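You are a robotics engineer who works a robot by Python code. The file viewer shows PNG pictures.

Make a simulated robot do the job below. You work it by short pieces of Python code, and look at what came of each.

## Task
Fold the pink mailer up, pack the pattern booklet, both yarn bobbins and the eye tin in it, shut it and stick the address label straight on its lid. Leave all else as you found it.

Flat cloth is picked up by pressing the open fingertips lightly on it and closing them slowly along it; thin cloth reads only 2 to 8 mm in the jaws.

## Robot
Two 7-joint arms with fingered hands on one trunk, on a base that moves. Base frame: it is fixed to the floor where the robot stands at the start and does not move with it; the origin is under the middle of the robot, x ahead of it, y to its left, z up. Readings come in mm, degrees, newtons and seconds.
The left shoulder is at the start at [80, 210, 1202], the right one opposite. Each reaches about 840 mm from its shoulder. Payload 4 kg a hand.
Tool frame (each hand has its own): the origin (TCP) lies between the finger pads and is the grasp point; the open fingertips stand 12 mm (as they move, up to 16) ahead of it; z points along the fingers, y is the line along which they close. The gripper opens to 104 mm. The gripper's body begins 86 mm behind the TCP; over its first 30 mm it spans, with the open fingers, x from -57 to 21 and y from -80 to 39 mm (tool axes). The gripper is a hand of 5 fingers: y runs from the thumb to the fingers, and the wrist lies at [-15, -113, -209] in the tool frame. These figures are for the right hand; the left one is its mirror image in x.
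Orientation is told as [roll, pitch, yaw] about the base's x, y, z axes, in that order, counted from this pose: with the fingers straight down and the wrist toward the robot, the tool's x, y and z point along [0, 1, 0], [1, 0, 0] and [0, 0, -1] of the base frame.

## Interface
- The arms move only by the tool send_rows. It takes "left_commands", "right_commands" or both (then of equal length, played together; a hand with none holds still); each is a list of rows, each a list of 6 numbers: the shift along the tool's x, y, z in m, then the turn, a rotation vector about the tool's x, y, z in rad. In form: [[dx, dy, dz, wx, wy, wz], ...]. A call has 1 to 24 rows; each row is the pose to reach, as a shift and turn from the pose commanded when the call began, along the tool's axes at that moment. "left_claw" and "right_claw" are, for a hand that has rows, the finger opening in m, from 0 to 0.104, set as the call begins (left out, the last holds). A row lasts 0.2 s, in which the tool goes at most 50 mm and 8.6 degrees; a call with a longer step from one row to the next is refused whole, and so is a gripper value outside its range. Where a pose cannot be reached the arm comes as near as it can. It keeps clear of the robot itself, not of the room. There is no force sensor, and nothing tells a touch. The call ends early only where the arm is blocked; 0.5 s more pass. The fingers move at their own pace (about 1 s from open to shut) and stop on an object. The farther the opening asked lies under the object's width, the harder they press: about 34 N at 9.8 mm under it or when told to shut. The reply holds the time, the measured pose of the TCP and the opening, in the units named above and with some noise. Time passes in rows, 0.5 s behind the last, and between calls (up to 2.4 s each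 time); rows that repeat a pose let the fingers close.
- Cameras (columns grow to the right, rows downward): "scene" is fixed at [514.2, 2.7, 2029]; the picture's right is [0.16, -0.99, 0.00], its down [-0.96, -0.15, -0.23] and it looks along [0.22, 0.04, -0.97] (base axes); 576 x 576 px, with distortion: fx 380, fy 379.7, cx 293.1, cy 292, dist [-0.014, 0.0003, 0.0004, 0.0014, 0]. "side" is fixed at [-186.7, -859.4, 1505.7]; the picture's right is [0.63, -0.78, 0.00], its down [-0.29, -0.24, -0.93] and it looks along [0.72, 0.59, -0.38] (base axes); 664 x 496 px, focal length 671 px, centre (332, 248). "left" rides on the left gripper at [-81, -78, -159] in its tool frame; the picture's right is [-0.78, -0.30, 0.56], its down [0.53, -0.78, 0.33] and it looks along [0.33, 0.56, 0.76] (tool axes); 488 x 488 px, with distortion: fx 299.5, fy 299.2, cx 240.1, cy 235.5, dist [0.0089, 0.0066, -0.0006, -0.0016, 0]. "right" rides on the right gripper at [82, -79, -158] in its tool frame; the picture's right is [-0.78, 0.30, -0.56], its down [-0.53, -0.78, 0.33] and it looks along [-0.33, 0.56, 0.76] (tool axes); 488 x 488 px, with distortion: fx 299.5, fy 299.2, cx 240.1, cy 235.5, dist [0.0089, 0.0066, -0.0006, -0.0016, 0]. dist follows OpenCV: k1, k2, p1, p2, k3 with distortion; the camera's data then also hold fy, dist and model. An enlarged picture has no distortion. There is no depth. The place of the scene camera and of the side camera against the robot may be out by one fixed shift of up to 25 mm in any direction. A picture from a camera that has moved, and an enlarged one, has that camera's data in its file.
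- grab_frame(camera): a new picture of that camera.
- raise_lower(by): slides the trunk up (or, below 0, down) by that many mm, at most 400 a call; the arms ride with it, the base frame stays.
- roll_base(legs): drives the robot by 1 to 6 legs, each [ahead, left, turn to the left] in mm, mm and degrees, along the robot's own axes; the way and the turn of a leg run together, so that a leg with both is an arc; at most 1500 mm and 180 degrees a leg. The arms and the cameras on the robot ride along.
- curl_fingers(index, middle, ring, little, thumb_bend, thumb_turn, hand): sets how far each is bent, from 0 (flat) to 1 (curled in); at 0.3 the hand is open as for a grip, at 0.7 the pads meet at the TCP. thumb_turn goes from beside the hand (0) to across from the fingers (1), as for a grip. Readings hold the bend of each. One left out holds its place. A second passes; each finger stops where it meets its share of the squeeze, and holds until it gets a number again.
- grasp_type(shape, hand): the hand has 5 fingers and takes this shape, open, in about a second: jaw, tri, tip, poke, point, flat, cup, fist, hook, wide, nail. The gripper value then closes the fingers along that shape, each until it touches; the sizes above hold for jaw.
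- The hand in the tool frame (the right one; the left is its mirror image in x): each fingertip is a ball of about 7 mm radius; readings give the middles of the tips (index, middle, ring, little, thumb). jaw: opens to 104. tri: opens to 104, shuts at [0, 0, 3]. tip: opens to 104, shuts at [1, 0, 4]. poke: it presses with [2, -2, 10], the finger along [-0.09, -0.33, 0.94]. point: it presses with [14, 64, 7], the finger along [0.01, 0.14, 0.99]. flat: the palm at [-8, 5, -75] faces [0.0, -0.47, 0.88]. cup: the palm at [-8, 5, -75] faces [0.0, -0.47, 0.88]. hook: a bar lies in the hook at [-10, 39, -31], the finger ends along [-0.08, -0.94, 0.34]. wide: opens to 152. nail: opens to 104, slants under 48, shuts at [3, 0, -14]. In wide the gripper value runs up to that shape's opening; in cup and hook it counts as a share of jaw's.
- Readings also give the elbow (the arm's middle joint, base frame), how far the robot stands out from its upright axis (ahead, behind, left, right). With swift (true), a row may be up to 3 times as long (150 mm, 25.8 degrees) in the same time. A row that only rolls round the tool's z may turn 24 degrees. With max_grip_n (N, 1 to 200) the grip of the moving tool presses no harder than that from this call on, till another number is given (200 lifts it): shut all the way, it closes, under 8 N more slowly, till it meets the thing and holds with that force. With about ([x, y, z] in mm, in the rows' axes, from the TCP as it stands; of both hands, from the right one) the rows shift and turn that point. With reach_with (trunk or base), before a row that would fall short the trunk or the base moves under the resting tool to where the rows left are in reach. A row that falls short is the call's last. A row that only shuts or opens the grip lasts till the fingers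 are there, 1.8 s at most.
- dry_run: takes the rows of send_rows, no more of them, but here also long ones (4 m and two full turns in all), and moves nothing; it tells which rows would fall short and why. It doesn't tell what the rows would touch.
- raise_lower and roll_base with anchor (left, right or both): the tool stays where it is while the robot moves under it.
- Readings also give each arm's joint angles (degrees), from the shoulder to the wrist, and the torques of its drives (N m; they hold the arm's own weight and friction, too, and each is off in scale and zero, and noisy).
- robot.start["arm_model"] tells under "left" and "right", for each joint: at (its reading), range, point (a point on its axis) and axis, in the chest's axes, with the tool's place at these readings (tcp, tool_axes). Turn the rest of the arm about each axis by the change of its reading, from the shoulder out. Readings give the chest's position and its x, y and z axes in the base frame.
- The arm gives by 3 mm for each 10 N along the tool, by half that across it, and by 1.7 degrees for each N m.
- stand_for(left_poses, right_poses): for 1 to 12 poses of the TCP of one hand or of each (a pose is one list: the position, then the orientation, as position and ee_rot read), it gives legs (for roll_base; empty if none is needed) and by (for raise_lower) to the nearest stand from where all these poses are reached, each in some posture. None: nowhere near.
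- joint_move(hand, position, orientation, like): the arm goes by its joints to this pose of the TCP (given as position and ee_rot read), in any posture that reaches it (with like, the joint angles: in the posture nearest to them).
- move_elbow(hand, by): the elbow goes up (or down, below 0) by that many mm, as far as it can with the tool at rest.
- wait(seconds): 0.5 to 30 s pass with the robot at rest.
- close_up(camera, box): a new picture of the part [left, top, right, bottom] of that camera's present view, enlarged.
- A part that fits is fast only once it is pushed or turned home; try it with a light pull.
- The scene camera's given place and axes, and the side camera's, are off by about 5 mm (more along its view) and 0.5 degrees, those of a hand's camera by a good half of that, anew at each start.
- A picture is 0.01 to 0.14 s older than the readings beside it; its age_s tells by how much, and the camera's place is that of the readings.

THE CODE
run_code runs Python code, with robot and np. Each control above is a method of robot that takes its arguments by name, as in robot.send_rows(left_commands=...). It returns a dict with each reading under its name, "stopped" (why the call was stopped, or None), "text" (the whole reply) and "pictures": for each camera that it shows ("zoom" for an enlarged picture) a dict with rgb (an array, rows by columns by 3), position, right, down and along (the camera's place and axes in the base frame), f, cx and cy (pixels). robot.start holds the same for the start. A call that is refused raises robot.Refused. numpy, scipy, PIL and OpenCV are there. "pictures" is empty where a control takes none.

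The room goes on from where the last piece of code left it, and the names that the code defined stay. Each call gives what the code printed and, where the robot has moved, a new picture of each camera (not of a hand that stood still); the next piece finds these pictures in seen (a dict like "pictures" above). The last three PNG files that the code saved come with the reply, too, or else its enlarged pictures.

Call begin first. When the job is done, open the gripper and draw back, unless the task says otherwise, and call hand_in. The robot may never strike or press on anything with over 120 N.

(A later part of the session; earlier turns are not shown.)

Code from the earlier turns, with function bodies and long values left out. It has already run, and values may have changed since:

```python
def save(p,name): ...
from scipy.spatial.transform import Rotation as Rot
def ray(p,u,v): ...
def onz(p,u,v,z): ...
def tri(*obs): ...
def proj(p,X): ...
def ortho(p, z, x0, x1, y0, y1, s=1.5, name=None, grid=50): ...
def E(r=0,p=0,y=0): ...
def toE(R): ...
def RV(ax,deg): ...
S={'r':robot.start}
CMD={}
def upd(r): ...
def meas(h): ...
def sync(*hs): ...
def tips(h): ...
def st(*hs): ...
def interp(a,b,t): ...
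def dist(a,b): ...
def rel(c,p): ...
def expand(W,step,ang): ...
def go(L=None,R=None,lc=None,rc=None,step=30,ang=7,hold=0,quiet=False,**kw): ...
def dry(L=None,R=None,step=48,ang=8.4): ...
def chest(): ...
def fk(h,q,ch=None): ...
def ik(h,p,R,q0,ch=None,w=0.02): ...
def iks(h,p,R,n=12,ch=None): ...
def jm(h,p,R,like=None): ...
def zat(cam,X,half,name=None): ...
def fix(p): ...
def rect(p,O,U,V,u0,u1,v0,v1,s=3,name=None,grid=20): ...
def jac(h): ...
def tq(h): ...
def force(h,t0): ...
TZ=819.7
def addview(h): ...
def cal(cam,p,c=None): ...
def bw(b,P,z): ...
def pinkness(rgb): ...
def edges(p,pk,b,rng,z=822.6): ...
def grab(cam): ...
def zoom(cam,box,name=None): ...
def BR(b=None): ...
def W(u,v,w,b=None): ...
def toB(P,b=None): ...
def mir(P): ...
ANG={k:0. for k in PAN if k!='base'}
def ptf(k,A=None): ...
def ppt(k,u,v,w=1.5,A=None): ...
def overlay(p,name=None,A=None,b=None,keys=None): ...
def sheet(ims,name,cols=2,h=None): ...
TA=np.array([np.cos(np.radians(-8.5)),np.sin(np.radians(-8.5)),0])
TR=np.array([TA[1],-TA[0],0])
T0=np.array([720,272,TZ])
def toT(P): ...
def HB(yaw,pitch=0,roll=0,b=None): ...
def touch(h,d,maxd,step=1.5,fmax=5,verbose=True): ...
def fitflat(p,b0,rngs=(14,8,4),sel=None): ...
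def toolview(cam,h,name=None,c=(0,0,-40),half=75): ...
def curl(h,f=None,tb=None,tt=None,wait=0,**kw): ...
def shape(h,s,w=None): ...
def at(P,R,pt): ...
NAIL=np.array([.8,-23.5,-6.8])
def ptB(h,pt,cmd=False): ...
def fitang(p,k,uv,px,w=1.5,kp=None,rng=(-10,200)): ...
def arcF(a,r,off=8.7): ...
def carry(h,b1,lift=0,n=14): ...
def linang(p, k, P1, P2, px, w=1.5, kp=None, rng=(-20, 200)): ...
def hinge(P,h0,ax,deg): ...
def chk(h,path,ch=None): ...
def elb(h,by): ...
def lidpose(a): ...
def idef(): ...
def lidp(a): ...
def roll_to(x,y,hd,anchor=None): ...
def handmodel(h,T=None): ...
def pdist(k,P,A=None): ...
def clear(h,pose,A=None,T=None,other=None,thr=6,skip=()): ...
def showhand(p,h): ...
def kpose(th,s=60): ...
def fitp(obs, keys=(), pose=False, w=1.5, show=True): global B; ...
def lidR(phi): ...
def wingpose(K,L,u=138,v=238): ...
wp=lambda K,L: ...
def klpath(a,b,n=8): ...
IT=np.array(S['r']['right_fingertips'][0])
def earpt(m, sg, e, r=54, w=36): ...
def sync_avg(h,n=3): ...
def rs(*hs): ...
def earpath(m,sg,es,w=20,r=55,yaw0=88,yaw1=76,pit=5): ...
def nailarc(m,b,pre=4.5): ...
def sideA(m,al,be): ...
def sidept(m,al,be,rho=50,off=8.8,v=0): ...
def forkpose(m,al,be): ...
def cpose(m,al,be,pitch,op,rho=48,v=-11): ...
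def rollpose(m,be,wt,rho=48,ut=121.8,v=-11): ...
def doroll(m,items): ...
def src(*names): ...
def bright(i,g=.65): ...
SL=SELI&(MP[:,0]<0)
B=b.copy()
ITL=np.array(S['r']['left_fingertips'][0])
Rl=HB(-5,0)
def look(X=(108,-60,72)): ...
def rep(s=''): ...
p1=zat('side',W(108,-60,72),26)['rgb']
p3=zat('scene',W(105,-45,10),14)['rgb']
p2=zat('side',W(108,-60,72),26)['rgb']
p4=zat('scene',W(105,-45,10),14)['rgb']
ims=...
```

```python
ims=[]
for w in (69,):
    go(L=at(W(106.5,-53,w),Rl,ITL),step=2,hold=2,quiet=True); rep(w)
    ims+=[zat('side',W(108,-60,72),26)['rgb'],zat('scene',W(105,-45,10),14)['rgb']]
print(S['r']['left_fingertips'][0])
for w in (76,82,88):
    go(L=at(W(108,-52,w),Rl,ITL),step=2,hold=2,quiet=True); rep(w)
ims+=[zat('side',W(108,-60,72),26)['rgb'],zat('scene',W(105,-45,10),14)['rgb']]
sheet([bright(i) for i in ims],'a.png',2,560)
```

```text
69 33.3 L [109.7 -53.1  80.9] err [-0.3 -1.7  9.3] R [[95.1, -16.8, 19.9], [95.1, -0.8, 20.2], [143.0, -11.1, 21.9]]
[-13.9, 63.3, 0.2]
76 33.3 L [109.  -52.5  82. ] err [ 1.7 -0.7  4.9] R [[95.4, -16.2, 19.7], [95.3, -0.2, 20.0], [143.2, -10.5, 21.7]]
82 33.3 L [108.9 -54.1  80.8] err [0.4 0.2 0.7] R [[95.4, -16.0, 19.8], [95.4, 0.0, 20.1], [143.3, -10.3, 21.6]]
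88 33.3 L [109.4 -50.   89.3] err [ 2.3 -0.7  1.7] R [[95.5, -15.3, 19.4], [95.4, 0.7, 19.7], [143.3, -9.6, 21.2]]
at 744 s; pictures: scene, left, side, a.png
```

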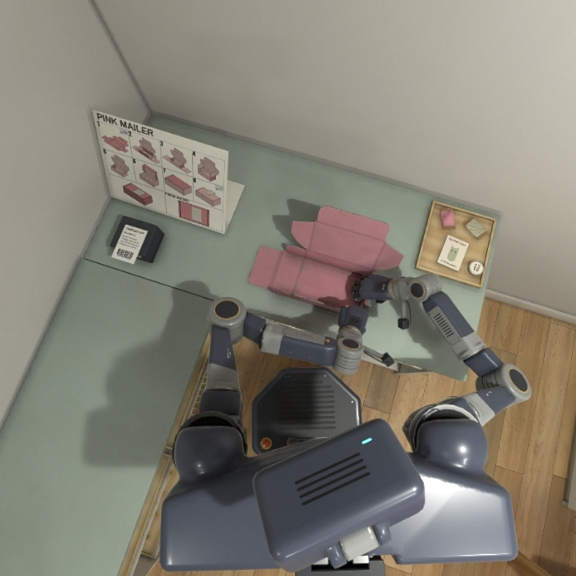

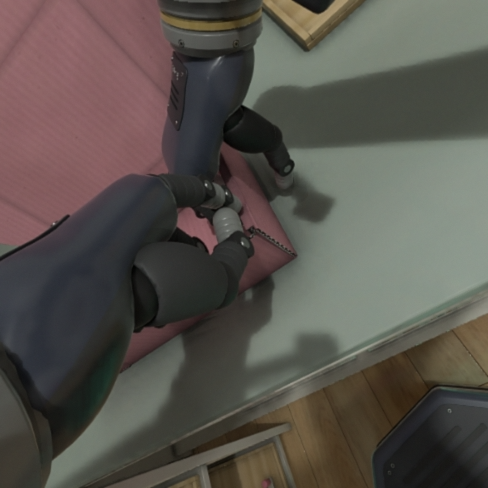

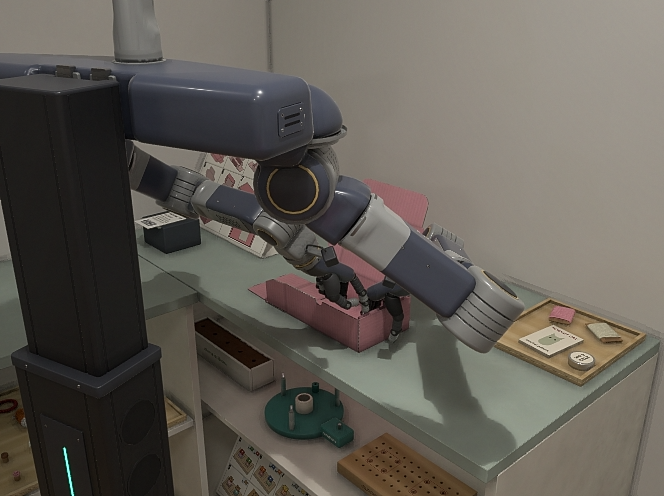

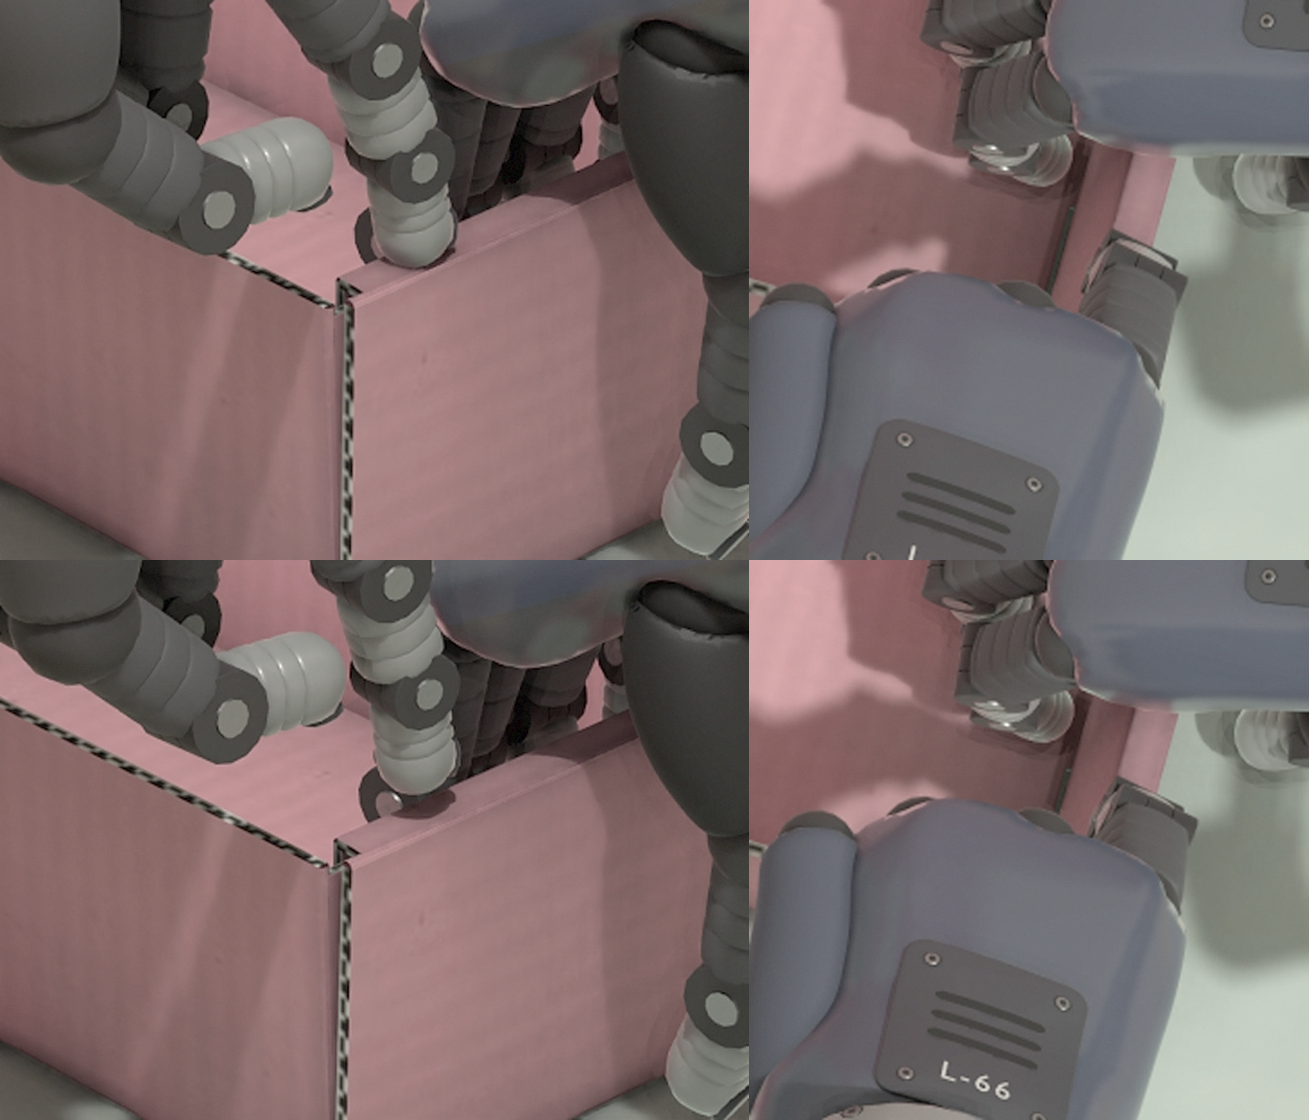

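```python
go(L=[at(W(108,-58,110),Rl,ITL),at(W(40,-70,140),Rl,ITL),at(W(-60,-60,150),HB(0,0),ITL)],step=25,quiet=True)
p,R=CMD['right']
go(rc=50,hold=2,quiet=True,max_grip_n=200)
go(R=[(p+[0,0,40],R),(W(125,-20,130),R),(W(190,-40,150),R)],step=20)
p=zat('scene',W(-60,0,0),75)
b=fitflat(p,B+[5,0,-2],(20,14,8,4),SL); B=b.copy(); ANG.update(sideA(1,90,180))
ims=[overlay(p),zat('scene',W(105,0,10),26)['rgb'],zat('left',W(105,0,30),90)['rgb'],zat('side',W(108,0,50),50)['rgb']]
sheet([bright(i,.8) for i in ims],'a.png',2,650)
```

```text
right pos [ 764.4 -263.3  968.3] rot [-0.2  0.6 84.6] err [ 0.5 -0.9 -1.4] aerr [ 0.4 -0.2 -0.1] w 47.9 q [ 80.  67. -88. 105.  96. -75. -54.]
fit [828.  -80.8  -8.8] 28 0.3
at 750 s; pictures: scene, right, left, side, a.png
```

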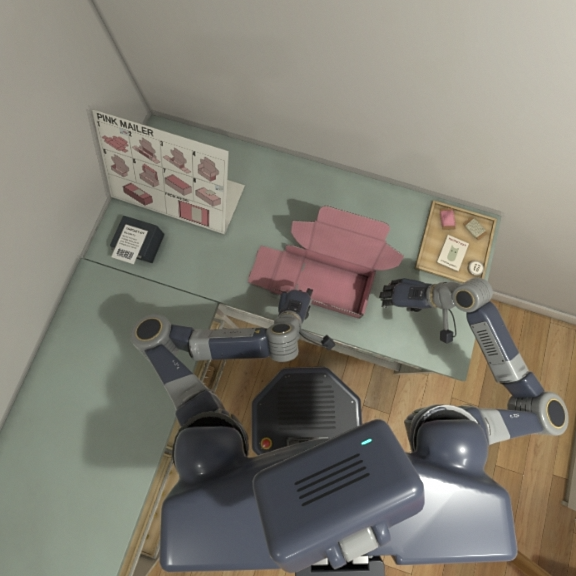

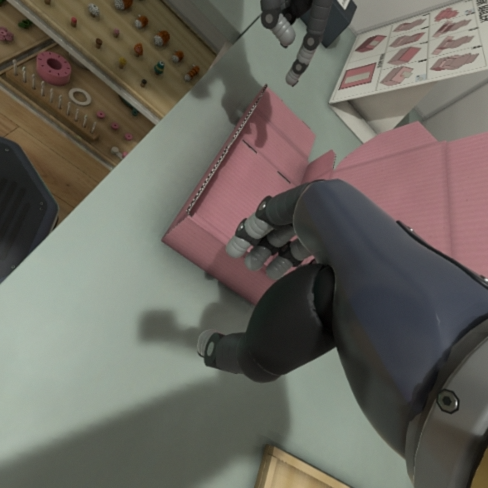

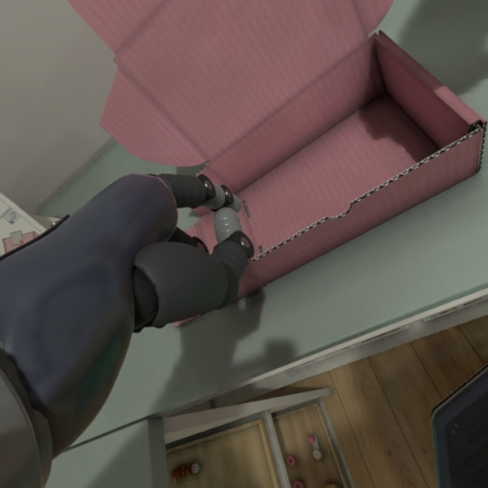

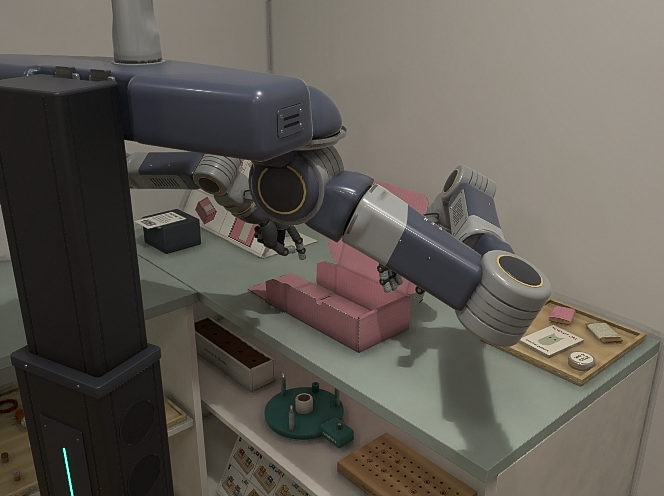

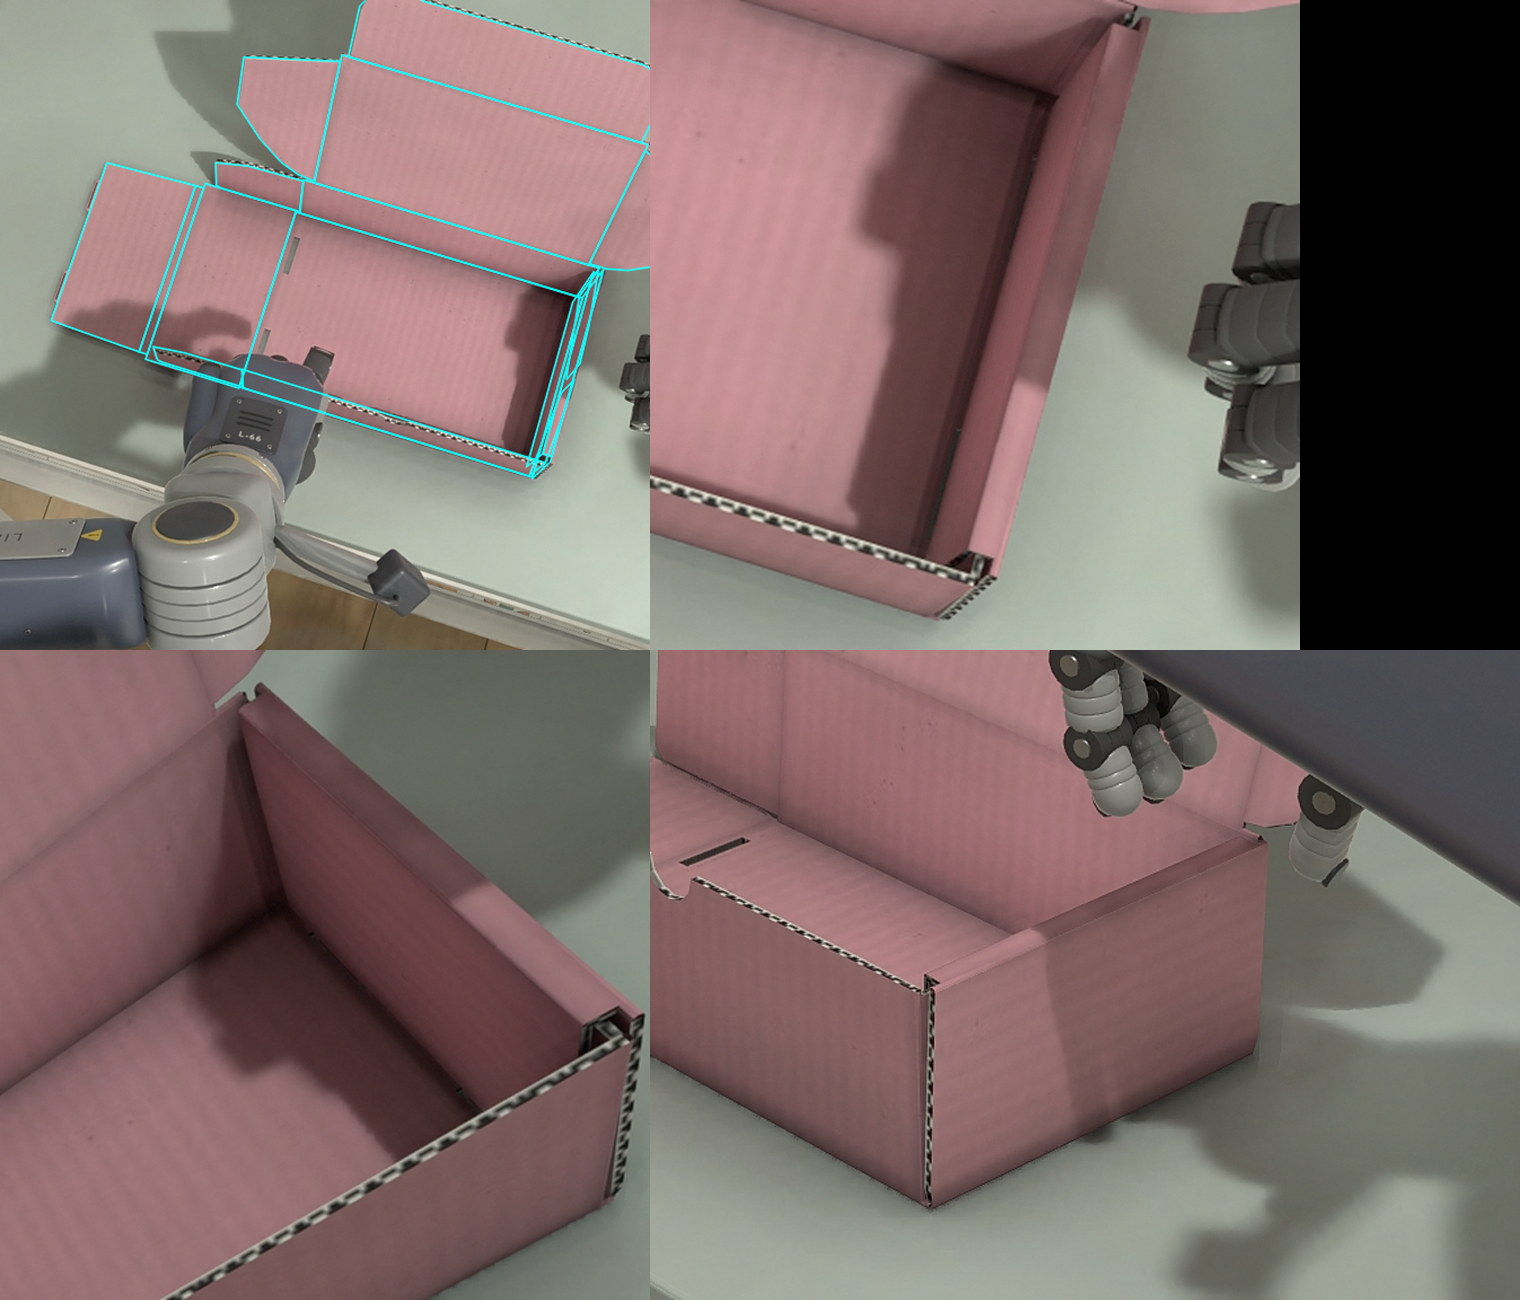

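```python
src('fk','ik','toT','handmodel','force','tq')
print({k:v for k,v in S['r'].items() if k not in('pictures','text')})
print(toT([B[0],B[1],TZ]))
```

```text
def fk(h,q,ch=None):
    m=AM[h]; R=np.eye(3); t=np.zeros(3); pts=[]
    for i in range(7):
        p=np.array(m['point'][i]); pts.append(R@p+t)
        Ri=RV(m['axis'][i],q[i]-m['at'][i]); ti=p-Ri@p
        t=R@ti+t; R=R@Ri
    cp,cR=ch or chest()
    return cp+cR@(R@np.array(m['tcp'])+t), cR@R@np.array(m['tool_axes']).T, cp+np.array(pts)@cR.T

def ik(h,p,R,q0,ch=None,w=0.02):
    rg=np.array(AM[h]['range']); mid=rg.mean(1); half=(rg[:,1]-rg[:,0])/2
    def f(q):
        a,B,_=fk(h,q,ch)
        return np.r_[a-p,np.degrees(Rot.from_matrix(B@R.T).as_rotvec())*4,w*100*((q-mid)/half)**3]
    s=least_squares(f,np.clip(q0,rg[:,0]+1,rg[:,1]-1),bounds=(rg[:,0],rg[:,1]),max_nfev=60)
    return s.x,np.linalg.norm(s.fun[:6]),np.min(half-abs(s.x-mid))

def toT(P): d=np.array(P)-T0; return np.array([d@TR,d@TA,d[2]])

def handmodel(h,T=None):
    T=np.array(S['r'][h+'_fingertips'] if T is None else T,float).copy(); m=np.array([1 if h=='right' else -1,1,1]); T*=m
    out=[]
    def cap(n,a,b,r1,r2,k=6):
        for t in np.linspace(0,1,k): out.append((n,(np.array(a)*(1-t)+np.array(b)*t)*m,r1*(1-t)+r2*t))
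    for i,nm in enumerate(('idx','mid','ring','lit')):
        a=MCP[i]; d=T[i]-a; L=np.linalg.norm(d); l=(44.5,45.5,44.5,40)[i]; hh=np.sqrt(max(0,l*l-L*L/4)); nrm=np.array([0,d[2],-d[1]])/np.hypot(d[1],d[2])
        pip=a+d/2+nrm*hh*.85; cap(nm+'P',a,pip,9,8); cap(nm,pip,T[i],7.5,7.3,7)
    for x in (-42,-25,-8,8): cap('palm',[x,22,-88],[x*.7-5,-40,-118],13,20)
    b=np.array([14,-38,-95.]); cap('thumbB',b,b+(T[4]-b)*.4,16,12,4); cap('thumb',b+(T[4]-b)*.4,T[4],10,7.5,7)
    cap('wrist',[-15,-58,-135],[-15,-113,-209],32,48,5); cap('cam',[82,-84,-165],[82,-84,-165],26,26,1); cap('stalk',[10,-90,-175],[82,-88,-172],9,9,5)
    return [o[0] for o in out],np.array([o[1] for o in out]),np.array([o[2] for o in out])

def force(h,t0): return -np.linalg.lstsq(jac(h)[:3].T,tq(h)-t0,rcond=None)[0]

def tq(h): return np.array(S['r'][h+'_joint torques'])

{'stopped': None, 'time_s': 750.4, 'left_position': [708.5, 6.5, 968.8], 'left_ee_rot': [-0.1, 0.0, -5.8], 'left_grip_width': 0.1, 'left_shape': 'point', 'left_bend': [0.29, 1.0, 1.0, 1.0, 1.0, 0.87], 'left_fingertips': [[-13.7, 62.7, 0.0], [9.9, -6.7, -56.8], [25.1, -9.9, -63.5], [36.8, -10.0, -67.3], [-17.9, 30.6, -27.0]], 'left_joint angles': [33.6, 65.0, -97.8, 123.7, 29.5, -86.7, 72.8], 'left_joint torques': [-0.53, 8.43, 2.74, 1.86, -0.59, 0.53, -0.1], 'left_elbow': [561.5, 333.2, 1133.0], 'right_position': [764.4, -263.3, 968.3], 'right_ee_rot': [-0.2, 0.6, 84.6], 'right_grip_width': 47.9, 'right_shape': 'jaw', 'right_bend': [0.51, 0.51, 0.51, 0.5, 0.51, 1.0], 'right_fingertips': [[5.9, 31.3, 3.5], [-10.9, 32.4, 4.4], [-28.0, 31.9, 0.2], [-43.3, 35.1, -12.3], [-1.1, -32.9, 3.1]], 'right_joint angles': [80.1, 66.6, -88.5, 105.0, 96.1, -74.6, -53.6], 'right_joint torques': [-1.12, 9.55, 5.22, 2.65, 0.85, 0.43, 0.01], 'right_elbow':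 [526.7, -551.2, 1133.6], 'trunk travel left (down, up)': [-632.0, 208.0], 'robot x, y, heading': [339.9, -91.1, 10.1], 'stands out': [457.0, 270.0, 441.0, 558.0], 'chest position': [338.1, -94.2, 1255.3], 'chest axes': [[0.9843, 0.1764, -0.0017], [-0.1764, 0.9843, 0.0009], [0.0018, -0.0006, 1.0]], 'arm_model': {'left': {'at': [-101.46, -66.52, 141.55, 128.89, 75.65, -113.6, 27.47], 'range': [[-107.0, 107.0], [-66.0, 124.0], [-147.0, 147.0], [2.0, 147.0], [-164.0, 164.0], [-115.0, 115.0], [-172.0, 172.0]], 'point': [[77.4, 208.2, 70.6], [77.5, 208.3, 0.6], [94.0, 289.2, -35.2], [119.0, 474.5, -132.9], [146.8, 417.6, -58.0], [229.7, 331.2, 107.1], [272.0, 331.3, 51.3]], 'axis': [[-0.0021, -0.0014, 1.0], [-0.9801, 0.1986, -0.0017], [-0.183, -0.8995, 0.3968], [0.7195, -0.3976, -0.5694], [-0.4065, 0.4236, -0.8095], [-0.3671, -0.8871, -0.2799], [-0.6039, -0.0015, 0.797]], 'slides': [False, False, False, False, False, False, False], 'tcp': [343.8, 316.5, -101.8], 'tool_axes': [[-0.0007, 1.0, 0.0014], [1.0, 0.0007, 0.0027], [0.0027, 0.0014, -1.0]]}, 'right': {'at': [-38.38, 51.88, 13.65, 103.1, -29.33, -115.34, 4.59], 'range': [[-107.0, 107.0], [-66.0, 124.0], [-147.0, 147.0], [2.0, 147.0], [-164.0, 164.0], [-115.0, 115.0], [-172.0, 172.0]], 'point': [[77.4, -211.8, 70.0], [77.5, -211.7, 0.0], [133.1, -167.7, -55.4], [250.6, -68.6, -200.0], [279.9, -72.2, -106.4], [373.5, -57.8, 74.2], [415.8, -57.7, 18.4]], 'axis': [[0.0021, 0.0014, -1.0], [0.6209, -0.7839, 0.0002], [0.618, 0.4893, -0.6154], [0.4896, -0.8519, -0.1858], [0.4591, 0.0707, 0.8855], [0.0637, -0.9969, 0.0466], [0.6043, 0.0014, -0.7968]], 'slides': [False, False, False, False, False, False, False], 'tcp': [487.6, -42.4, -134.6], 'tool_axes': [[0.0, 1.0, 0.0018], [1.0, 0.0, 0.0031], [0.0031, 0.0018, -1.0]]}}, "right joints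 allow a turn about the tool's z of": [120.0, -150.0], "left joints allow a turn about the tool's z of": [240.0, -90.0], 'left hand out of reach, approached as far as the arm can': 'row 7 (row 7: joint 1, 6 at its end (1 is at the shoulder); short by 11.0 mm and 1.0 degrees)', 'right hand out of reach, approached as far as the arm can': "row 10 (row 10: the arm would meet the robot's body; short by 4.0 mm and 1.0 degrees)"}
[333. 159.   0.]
at 750 s; pictures: none, as the robot has not moved
```

```python
def chestT(r,a,hd,z=1255):
    P=T0+TR*r+TA*a; return (np.array([P[0],P[1],z]),RV([0,0,1],hd))
Rn=HB(-90,2)
LP={'earK0':earpath(-1,1,[-10],22)[0],'earK1':earpath(-1,1,[128],20,50)[0],'earF0':earpath(-1,-1,[-10],16)[0],'earF1':earpath(-1,-1,[128],16,50)[0],
    'nail0':at(W(-273,0,2),Rn,NAIL*[-1,1,1]),'nail1':at(W(*nailarc(-1,77)),Rn,NAIL*[-1,1,1]),'fork1':forkpose(-1,68,78),'c0':cpose(-1,38,30,-34,66),'c1':cpose(-1,88,84,-34,66),'roll':rollpose(-1,130,38)[0],'roll1':rollpose(-1,180,27)[0]}
RP={'hold':(W(0,-3,7),HB(0,-1.5)),'hold2':(W(45,-3,7),HB(0,-1.5)),'poke':at(W(-107.5,-54,82),HB(5,0),IT)}
for r,a,hd in ((330,-325,-8.5),(330,-325,-25),(330,-370,-20)):
    ch=chestT(r,a,hd); print('---',r,a,hd)
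    for h,PP in (('left',LP),('right',RP)):
        q=np.array([80,67,-88,105,96,-75,54.]) if h=='left' else np.array([20,56,-100,90,20,-65,-70.])
        for k,P in PP.items():
            q,e,mg=ik(h,*P,q,ch); print(h,k,q.round(),'e',round(e,1),'mg',round(mg),'elbowT',toT(fk(h,q,ch)[2][3]).round())
```

```text
--- 330 -325 -8.5
left earK0 [ 28.  62. -65.  33.  87. -79. -92.] e 0.0 mg 31 elbowT [-16. -24. 289.]
left earK1 [ 43.  51. -78.  71.  76. -69. -58.] e 0.0 mg 46 elbowT [-51. -93. 244.]
left earF0 [ 69.  54. -95.  87.  84. -73. -73.] e 0.0 mg 38 elbowT [-112. -179.  260.]
left earF1 [ 47.  52. -84.  75.  81. -72. -67.] e 0.0 mg 43 elbowT [ -64. -103.  249.]
left nail0 [ 52.  53. -80.  59.  89. -77. -91.] e 0.0 mg 38 elbowT [ -77. -116.  252.]
left nail1 [ 49.  59. -82.  73.  92. -76. -73.] e 0.0 mg 39 elbowT [-85. -96. 279.]
left fork1 [ 42.  48. -69.  73.  98. -74. -75.] e 0.0 mg 41 elbowT [-38. -96. 231.]
left c0 [  53.   51.  -67.   45.  116.  -96. -106.] e 0.0 mg 19 elbowT [ -71. -127.  240.]
left c1 [ 46.  40. -63.  62. 106. -82. -93.] e 0.0 mg 33 elbowT [ -24. -132.  199.]
left roll [ 45.  45. -73.  70.  93. -74. -80.] e 0.0 mg 41 elbowT [ -38. -115.  218.]
left roll1 [ 42.  50. -80.  74.  83. -71. -68.] e 0.0 mg 44 elbowT [-48. -91. 243.]
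right hold [-14.  15. -25.  86. -19. -71.  42.] e 0.0 mg 44 elbowT [ 534. -187.  141.]
right hold2 [-34.  10.   8.  91. -19. -67.  29.] e 0.0 mg 48 elbowT [ 522. -223.  136.]
right poke [-53.  12. -10. 100. -29. -91.  52.] e 0.0 mg 24 elbowT [ 510. -218.  138.]
--- 330 -325 -25
left earK0 [ 61.  59. -75.  53.  89. -79. -87.] e 0.0 mg 36 elbowT [-39. -23. 277.]
left earK1 [ 75.  45. -83.  84.  72. -73. -58.] e 0.0 mg 32 elbowT [-39. -98. 223.]
left earF0 [  94.   72. -117.   95.  102.  -55.  -78.] e 0.0 mg 13 elbowT [-133. -144.  353.]
left earF1 [ 79.  53. -95.  88.  82. -70. -66.] e 0.0 mg 28 elbowT [-70. -99. 255.]
left nail0 [ 83.  51. -88.  70.  88. -78. -91.] e 0.0 mg 24 elbowT [ -71. -117.  248.]
left nail1 [ 80.  58. -90.  85.  92. -75. -73.] e 0.0 mg 27 elbowT [-86. -95. 280.]
left fork1 [ 73.  42. -74.  86.  95. -79. -73.] e 0.0 mg 34 elbowT [-23. -99. 210.]
left c0 [  84.   48.  -74.   56.  116.  -99. -106.] e 0.0 mg 16 elbowT [ -60. -126.  233.]
left c1 [ 78.  32. -67.  74. 100. -90. -92.] e 0.0 mg 25 elbowT [  10. -136.  177.]
left roll [ 78.  38. -79.  83.  88. -79. -80.] e 0.0 mg 29 elbowT [ -17. -121.  198.]
left roll1 [ 75.  48. -90.  87.  82. -72. -67.] e 0.0 mg 32 elbowT [-49. -90. 237.]
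right hold [-36.  26. -16.  72. -16. -66.  40.] e 0.0 mg 49 elbowT [ 521. -202.  157.]
right hold2 [-37.  21.  -6.  77. -16. -64.  30.] e 0.0 mg 51 elbowT [ 525. -225.  149.]
right poke [-54.  21. -21.  91. -22. -87.  50.] e 0.0 mg 28 elbowT [ 506. -235.  148.]
--- 330 -370 -20
left earK0 [ 38.  63. -62.  28.  86. -80. -96.] e 0.0 mg 26 elbowT [  6. -25. 294.]
left earK1 [ 56.  51. -76.  69.  77. -70. -61.] e 0.0 mg 45 elbowT [ -34. -101.  245.]
left earF0 [ 81.  56. -96.  84.  88. -72. -77.] e 0.0 mg 26 elbowT [-100. -183.  271.]
left earF1 [ 60.  52. -83.  73.  82. -73. -70.] e 0.0 mg 42 elbowT [ -48. -111.  250.]
left nail0 [ 63.  54. -78.  55.  89. -79. -94.] e 0.0 mg 36 elbowT [ -58. -118.  255.]
left nail1 [ 62.  59. -82.  70.  92. -77. -77.] e 0.0 mg 38 elbowT [ -68. -103.  281.]
left fork1 [ 54.  49. -68.  71.  99. -77. -77.] e 0.0 mg 38 elbowT [ -23. -103.  233.]
left c0 [  63.   52.  -65.   39.  115.  -99. -109.] e 0.0 mg 16 elbowT [ -52. -122.  247.]
left c1 [ 58.  41. -61.  60. 107. -85. -95.] e 0.0 mg 30 elbowT [  -8. -134.  203.]
left roll [ 57.  45. -71.  68.  94. -76. -82.] e 0.0 mg 39 elbowT [ -22. -121.  220.]
left roll1 [ 55.  51. -80.  72.  84. -72. -71.] e 0.0 mg 43 elbowT [ -33. -100.  245.]
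right hold [-30.  30. -16.  66. -15. -64.  39.] e 0.0 mg 51 elbowT [ 515. -208.  166.]
right hold2 [-36.  25.   1.  72. -17. -62.  26.] e 0.0 mg 53 elbowT [ 507. -235.  156.]
right poke [-53.  23. -12.  87. -22. -84.  46.] e 0.0 mg 31 elbowT [ 492. -260.  151.]
at 750 s; pictures: none, as the robot has not moved
```

```python
P=T0+TR*335+TA*(-327); print(P)
roll_to(P[0],P[1],-8.5,'both'); st(); print(S['r']['chest position'], toT(S['r']['left_elbow']), toT(S['r']['right_elbow']))
```

```text
[347.1 -11.  819.7]
[341.8, -16.8, -8.5] None [ 341.5 -331.4 -819.7]
left pos [708.5   6.5 968.4] rot [ 0.1  0.2 -6.1] err [0. 0. 0.] aerr [0. 0. 0.] w 0.1 q [  34.   61. -101.  130.   23. -103.   90.]
right pos [ 764.4 -263.3  969.1] rot [ 0.   0.8 84.6] err [0. 0. 0.] aerr [0. 0. 0.] w 47.9 q [ 56.  69. -84.  87. 102. -79. -66.]
[346.4, -15.0, 1259.0] [-37.5 -44.8 294.7] [ 793.1 -110.4  329.7]
at 755 s; pictures: scene, side
```

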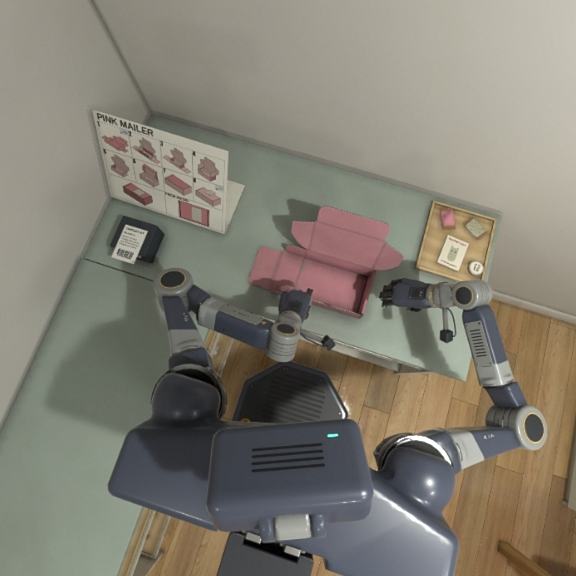

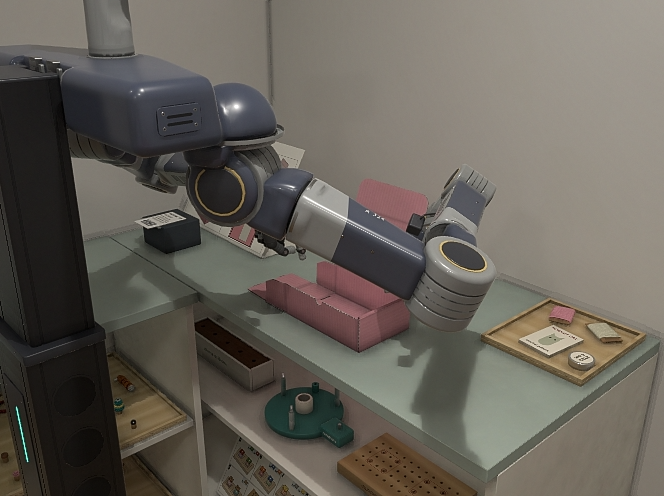

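```python
curl('left',[0.03,None,None,None],wait=.5)
ITL=np.array(S['r']['left_fingertips'][0]); print(ITL,IT)
HOLD=(W(5,-3,7),HB(0,-1.5))
TJ=np.array([[6,59,3],[-11,59,4],[-28,60,0],[-43,57,-19],[0,-60,2.]])
P0=earpath(-1,1,[-10],22)[0]
for d in ((-70,0,60),(-70,0,10),(-35,0,3),(0,0,0)):
    P=(P0[0]+BR()@np.array(d,float),P0[1]); print(d,clear('left',P,other=(*HOLD,TJ)), toT(P[0]+P[1]@[15,-113,-209]).round())
for e in (-10,10,30,50,70,90,110,128):
    P=earpath(-1,1,[e],21,np.interp(e,[0,128],[55,50]))[0]; print(e,clear('left',P,{**ANG,'kel':max(e,0)},other=(*HOLD,TJ)))
```

```text
left [0.02, 1.0, 1.0, 1.0, 1.0, 0.87] [[-11.3, 92.5, -21.3], [9.9, -6.7, -56.8], [25.1, -9.9, -63.5], [36.8, -10.0, -67.3], [-17.9, 30.6, -27.0]]
[-11.3  92.5 -21.3] [ 10.5  93.5 -21. ]
(-70, 0, 60)  [-89. 270. 287.]
(-70, 0, 10)  [-89. 270. 237.]
(-35, 0, 3)  [-54. 270. 230.]
(0, 0, 0)  [-19. 269. 227.]
-10 
10 kel:idx -1
30 kel:idx -1
50 kel:idx -1
70 kel:idx -0
90 kel:idx 0
110 kel:idx 1
128 kel:idx 1
at 757 s; pictures: scene, left, side
```

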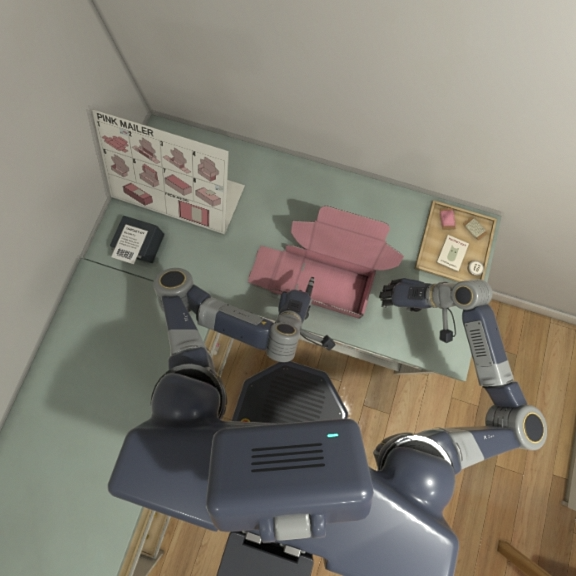

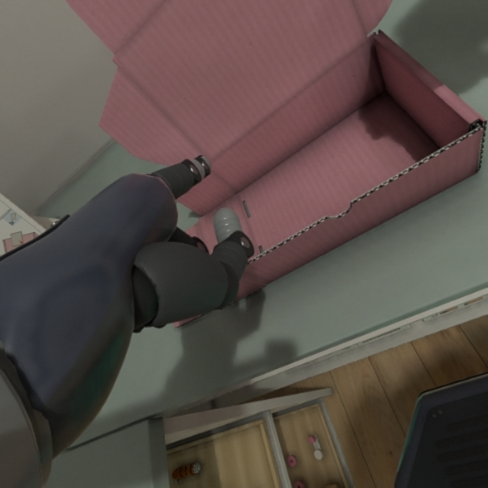

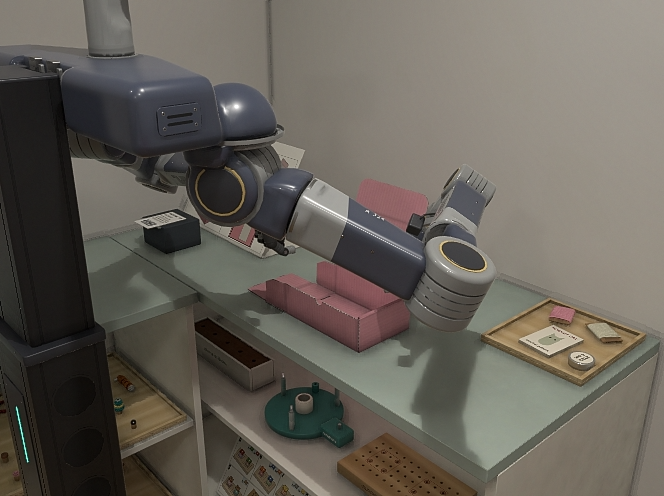

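```python
Rr=HB(90,0)
go(L=(CMD['left'][0]+BR()@np.array([-60,-60,20.]),CMD['left'][1]),R=[(W(150,-10,140),Rr),(W(105,4,120),Rr)],quiet=True)
print(clear('right',(W(105,4,35),Rr)))
go(R=(W(105,4,35),Rr),step=20,quiet=True)
go(R=(W(126,4,35),Rr),step=10,quiet=True)
go(R=(W(211,4,35),Rr),step=7)
go(R=(W(195,4,35),Rr),step=10,quiet=True)
b0=np.r_[W(80,0,0)[:2],B[2]]
p=zat('scene',W(20,0,0),80)
b=fitflat(p,b0,(30,20,14,8,4),SL)
sheet([overlay(p,b=b)],'a.png',1,800); print(toT([*b[:2],TZ]))
```

```text
right pos [ 779.7 -332.3  874.6] rot [ 0.1  0.1 81.3] err [-20.  -42.3  19.9] aerr [-0.1  0.1  0.1] w 50.5 q [ 58.  62. -88.  70. 100. -76. -84.]
Traceback (most recent call last):
  File "code113", line 10, in <module>
    b=fitflat(p,b0,(30,20,14,8,4),SL)
  File "code22", line 8, in fitflat
    if sel is not None: e=e[sel[e[:,0].astype(int)]]
                                ~^^^^^
IndexError: too many indices for array: array is 1-dimensional, but 2 were indexed
at 766 s; pictures: scene, right, left, side, 959_zoom.png
```

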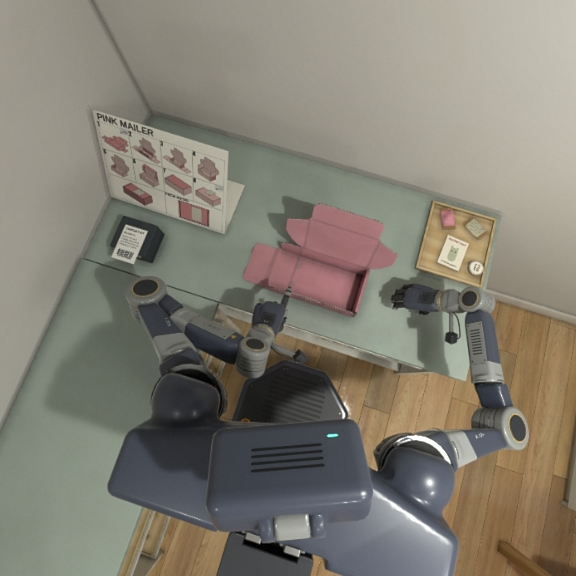

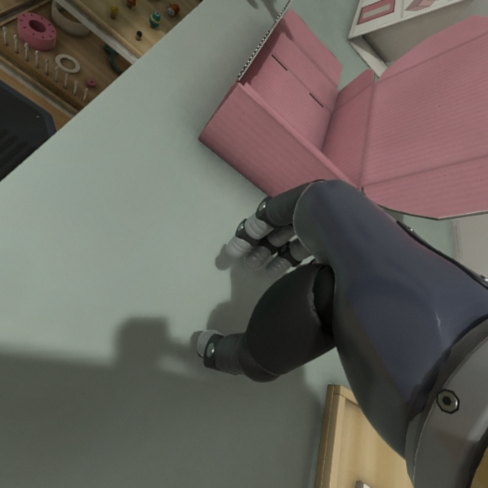

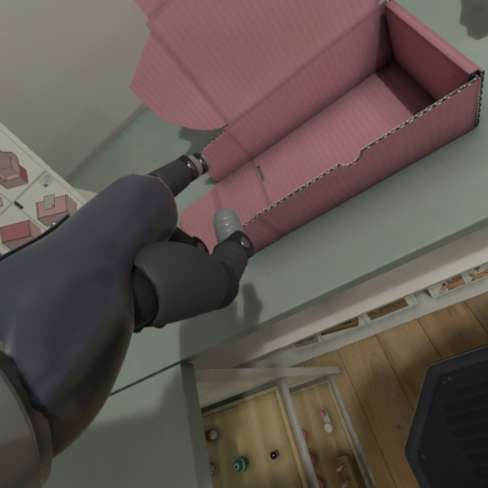

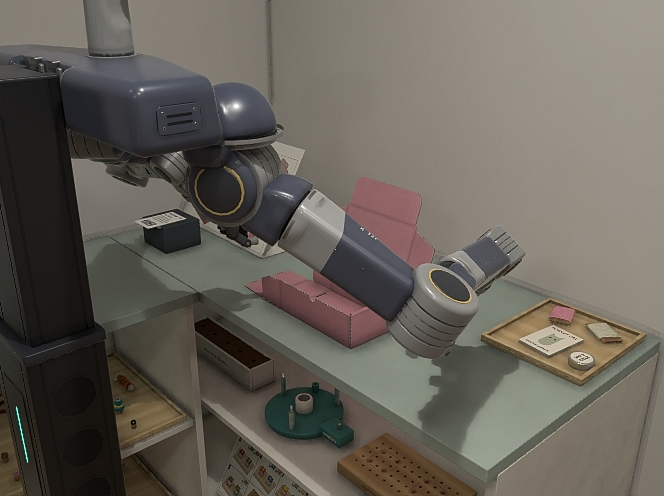

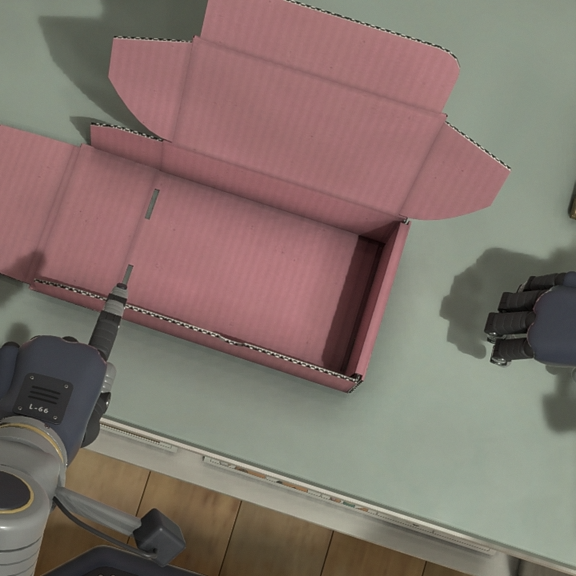

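```python
st()
print({k:v for k,v in S['r'].items() if 'reach' in k})
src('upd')
_go=go
def go(L=None,R=None,lc=None,rc=None,lim=15,**kw):
    ok=_go(L=L,R=R,lc=lc,rc=rc,**kw)
    for h in ('left','right'):
        if (L if h=='left' else R) is None: continue
        e=np.linalg.norm(meas(h)[0]-CMD[h][0]); a=np.degrees(Rot.from_matrix(meas(h)[1]@CMD[h][1].T).magnitude())
        if e>lim or a>5 or not ok:
            print(S['r']['text'][-600:]); raise RuntimeError(f'{h} off by {e:.0f} mm {a:.1f} deg')
    return ok
sync()
p=zat('scene',W(-40,0,0),80)
b=fitflat(p,B+[3,15,0],(20,14,8,4),SL); B=b.copy()
sheet([overlay(p,b=b)],'a.png',1,800); print(toT([*b[:2],TZ]))
```

```text
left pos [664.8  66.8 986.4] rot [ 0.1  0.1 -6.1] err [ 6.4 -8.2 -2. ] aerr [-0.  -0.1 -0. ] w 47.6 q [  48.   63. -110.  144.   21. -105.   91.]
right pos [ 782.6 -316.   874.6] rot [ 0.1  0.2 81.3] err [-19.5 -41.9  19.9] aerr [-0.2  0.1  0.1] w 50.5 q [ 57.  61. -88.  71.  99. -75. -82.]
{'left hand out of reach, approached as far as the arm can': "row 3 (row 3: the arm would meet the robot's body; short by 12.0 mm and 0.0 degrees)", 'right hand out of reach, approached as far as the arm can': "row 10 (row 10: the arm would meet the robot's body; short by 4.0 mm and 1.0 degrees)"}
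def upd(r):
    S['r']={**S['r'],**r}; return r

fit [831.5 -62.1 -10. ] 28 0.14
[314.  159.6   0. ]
at 766 s; pictures: a.png
```

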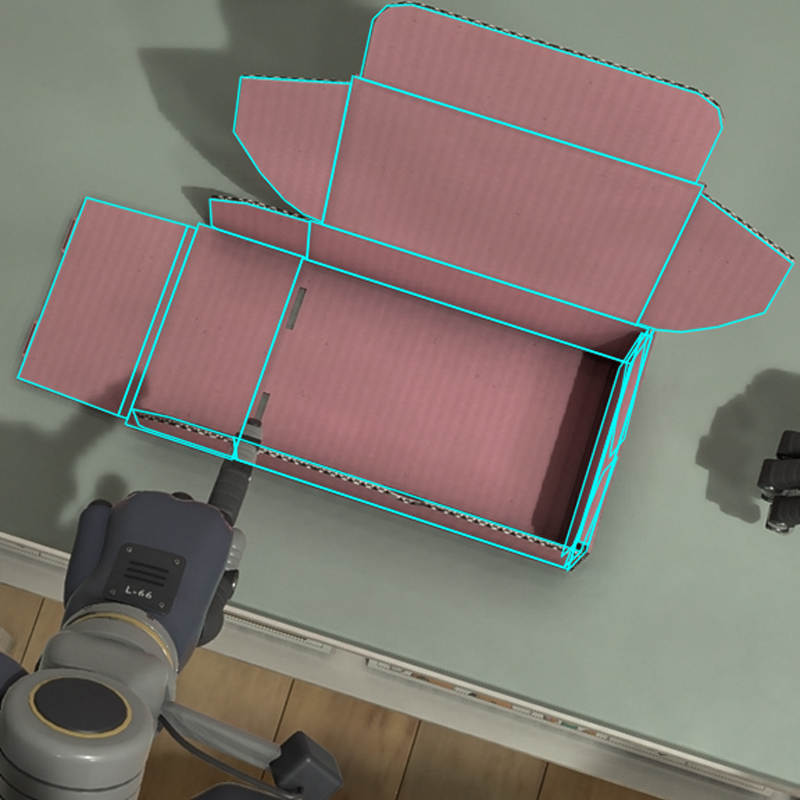

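```python
Rr=HB(90,0)
go(R=[(W(200,-5,130),Rr),(W(105,4,125),Rr)],quiet=True)
go(R=(W(105,4,35),Rr),step=20,quiet=True)
go(R=(W(126,4,35),Rr),step=10,quiet=True)
go(R=(W(231,4,35),Rr),step=7)
go(R=(W(215,4,35),Rr),step=10,quiet=True)
b0=np.r_[W(100,0,0)[:2],B[2]]
p=zat('scene',W(40,0,0),80)
try:
    b=fitflat(p,b0,(30,20,14,8,4),SL)
except Exception as e: b=b0
sheet([overlay(p,b=b)],'a.png',1,800); print(toT([*b[:2],TZ]))
```

```text
right pos [ 793.6 -291.1  854.8] rot [-0.1 -0.1 80. ] err [-1.8 -0.8  0.1] aerr [ 0.1 -0.1 -0. ] w 50.6 q [ 54.  60. -89.  69.  98. -70. -80.]
fit [ 810.1 -161.4   -7.5] 25 0.09
[415.3 153.2   0. ]
at 775 s; pictures: scene, right, side, a.png
```

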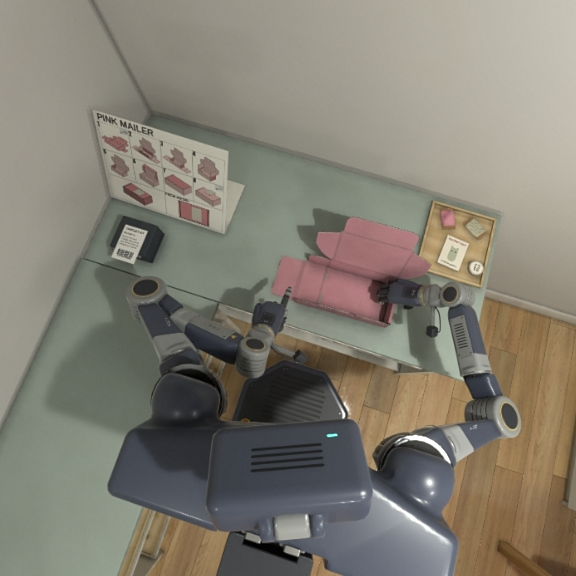

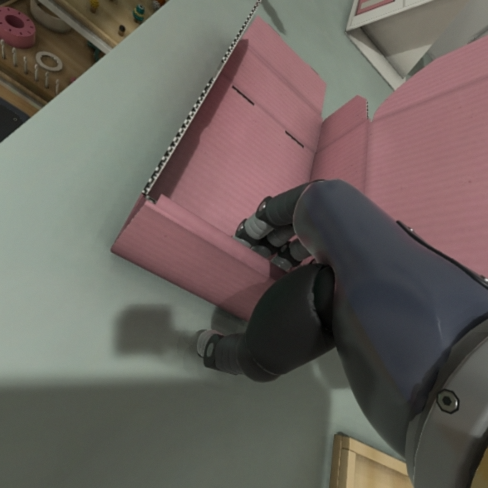

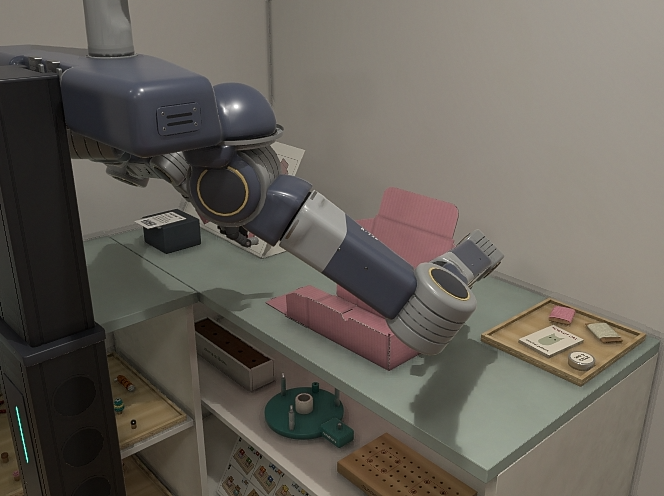

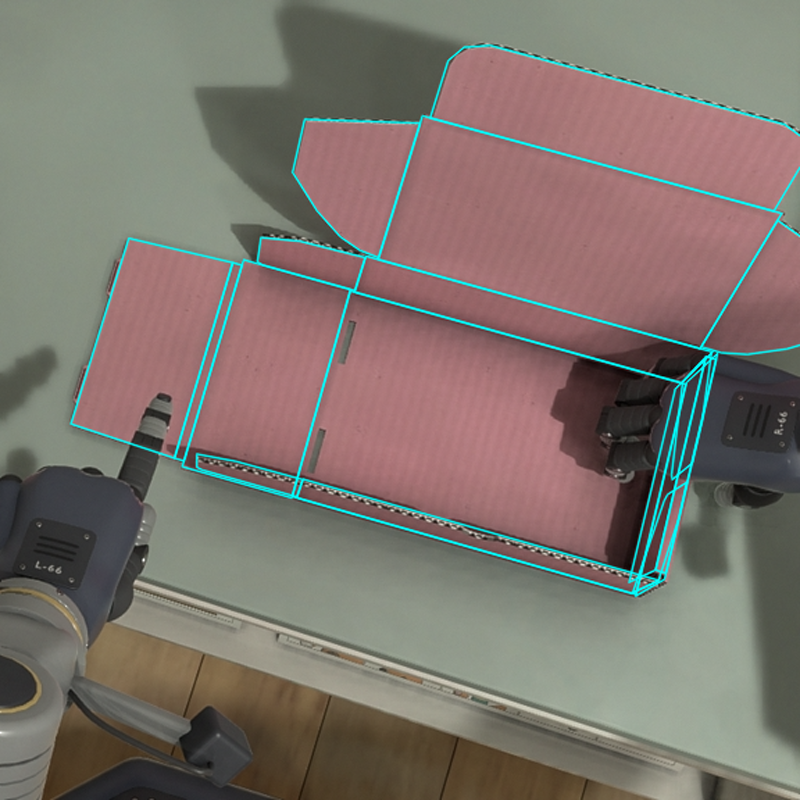

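```python
B=b.copy(); ANG['F']=86
p,R=CMD['right']
go(R=[(p+[0,0,95],R)],step=25,quiet=True)
go(R=[(W(70,-25,135),HB(45,0)),(W(15,-3,125),HB(0,-1.5))],rc=84,quiet=True)
print(clear('right',(W(15,-3,24),HB(0,-1.5))))
P0=earpath(-1,1,[-10],22)[0]
def off(P,u=0,v=0,w=0): return (P[0]+BR()@np.array([u,v,w],float),P[1])
path=[(W(-210,-40,150),HB(-30,0)),(W(-280,20,120),HB(-65,5)),off(P0,-45,0,70),off(P0,-45,0,8)]
for P in path: print(clear('left',P),toT(P[0]+P[1]@[15,-113,-209]).round())
chk('left',path+[P0])
go(R=(W(15,-3,24),HB(0,-1.5)),step=20)
print(toT(S['r']['right_elbow']))
```

```text
[138.  18. 359.]
 [ 44. 141. 338.]
 [ 16. 255. 297.]
 [ 16. 255. 235.]
left [ 61.  62. -93. 117.  47. -67.  27.] e 0.0 mg 30 elbow [-532. -283.  297.]
left [ 56.  63. -82.  86.  83. -70. -41.] e 0.0 mg 45 elbow [-523. -264.  300.]
left [ 35.  66. -72.  46.  93. -80. -83.] e 0.0 mg 35 elbow [-462. -185.  312.]
left [ 31.  60. -66.  37.  87. -77. -91.] e 0.0 mg 35 elbow [-436. -186.  281.]
left [ 26.  58. -65.  39.  84. -75. -86.] e 0.0 mg 37 elbow [-418. -181.  272.]
right pos [ 803.2 -175.6  843.7] rot [ 0.  -1.4 -7.3] err [-2.   0.3  0. ] aerr [0.  0.1 0.2] w 85.9 q [  45.   45. -102.   98.    9.  -69.   66.]
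[ 713.  -111.9  230.6]
at 781 s; pictures: scene, right, side
```

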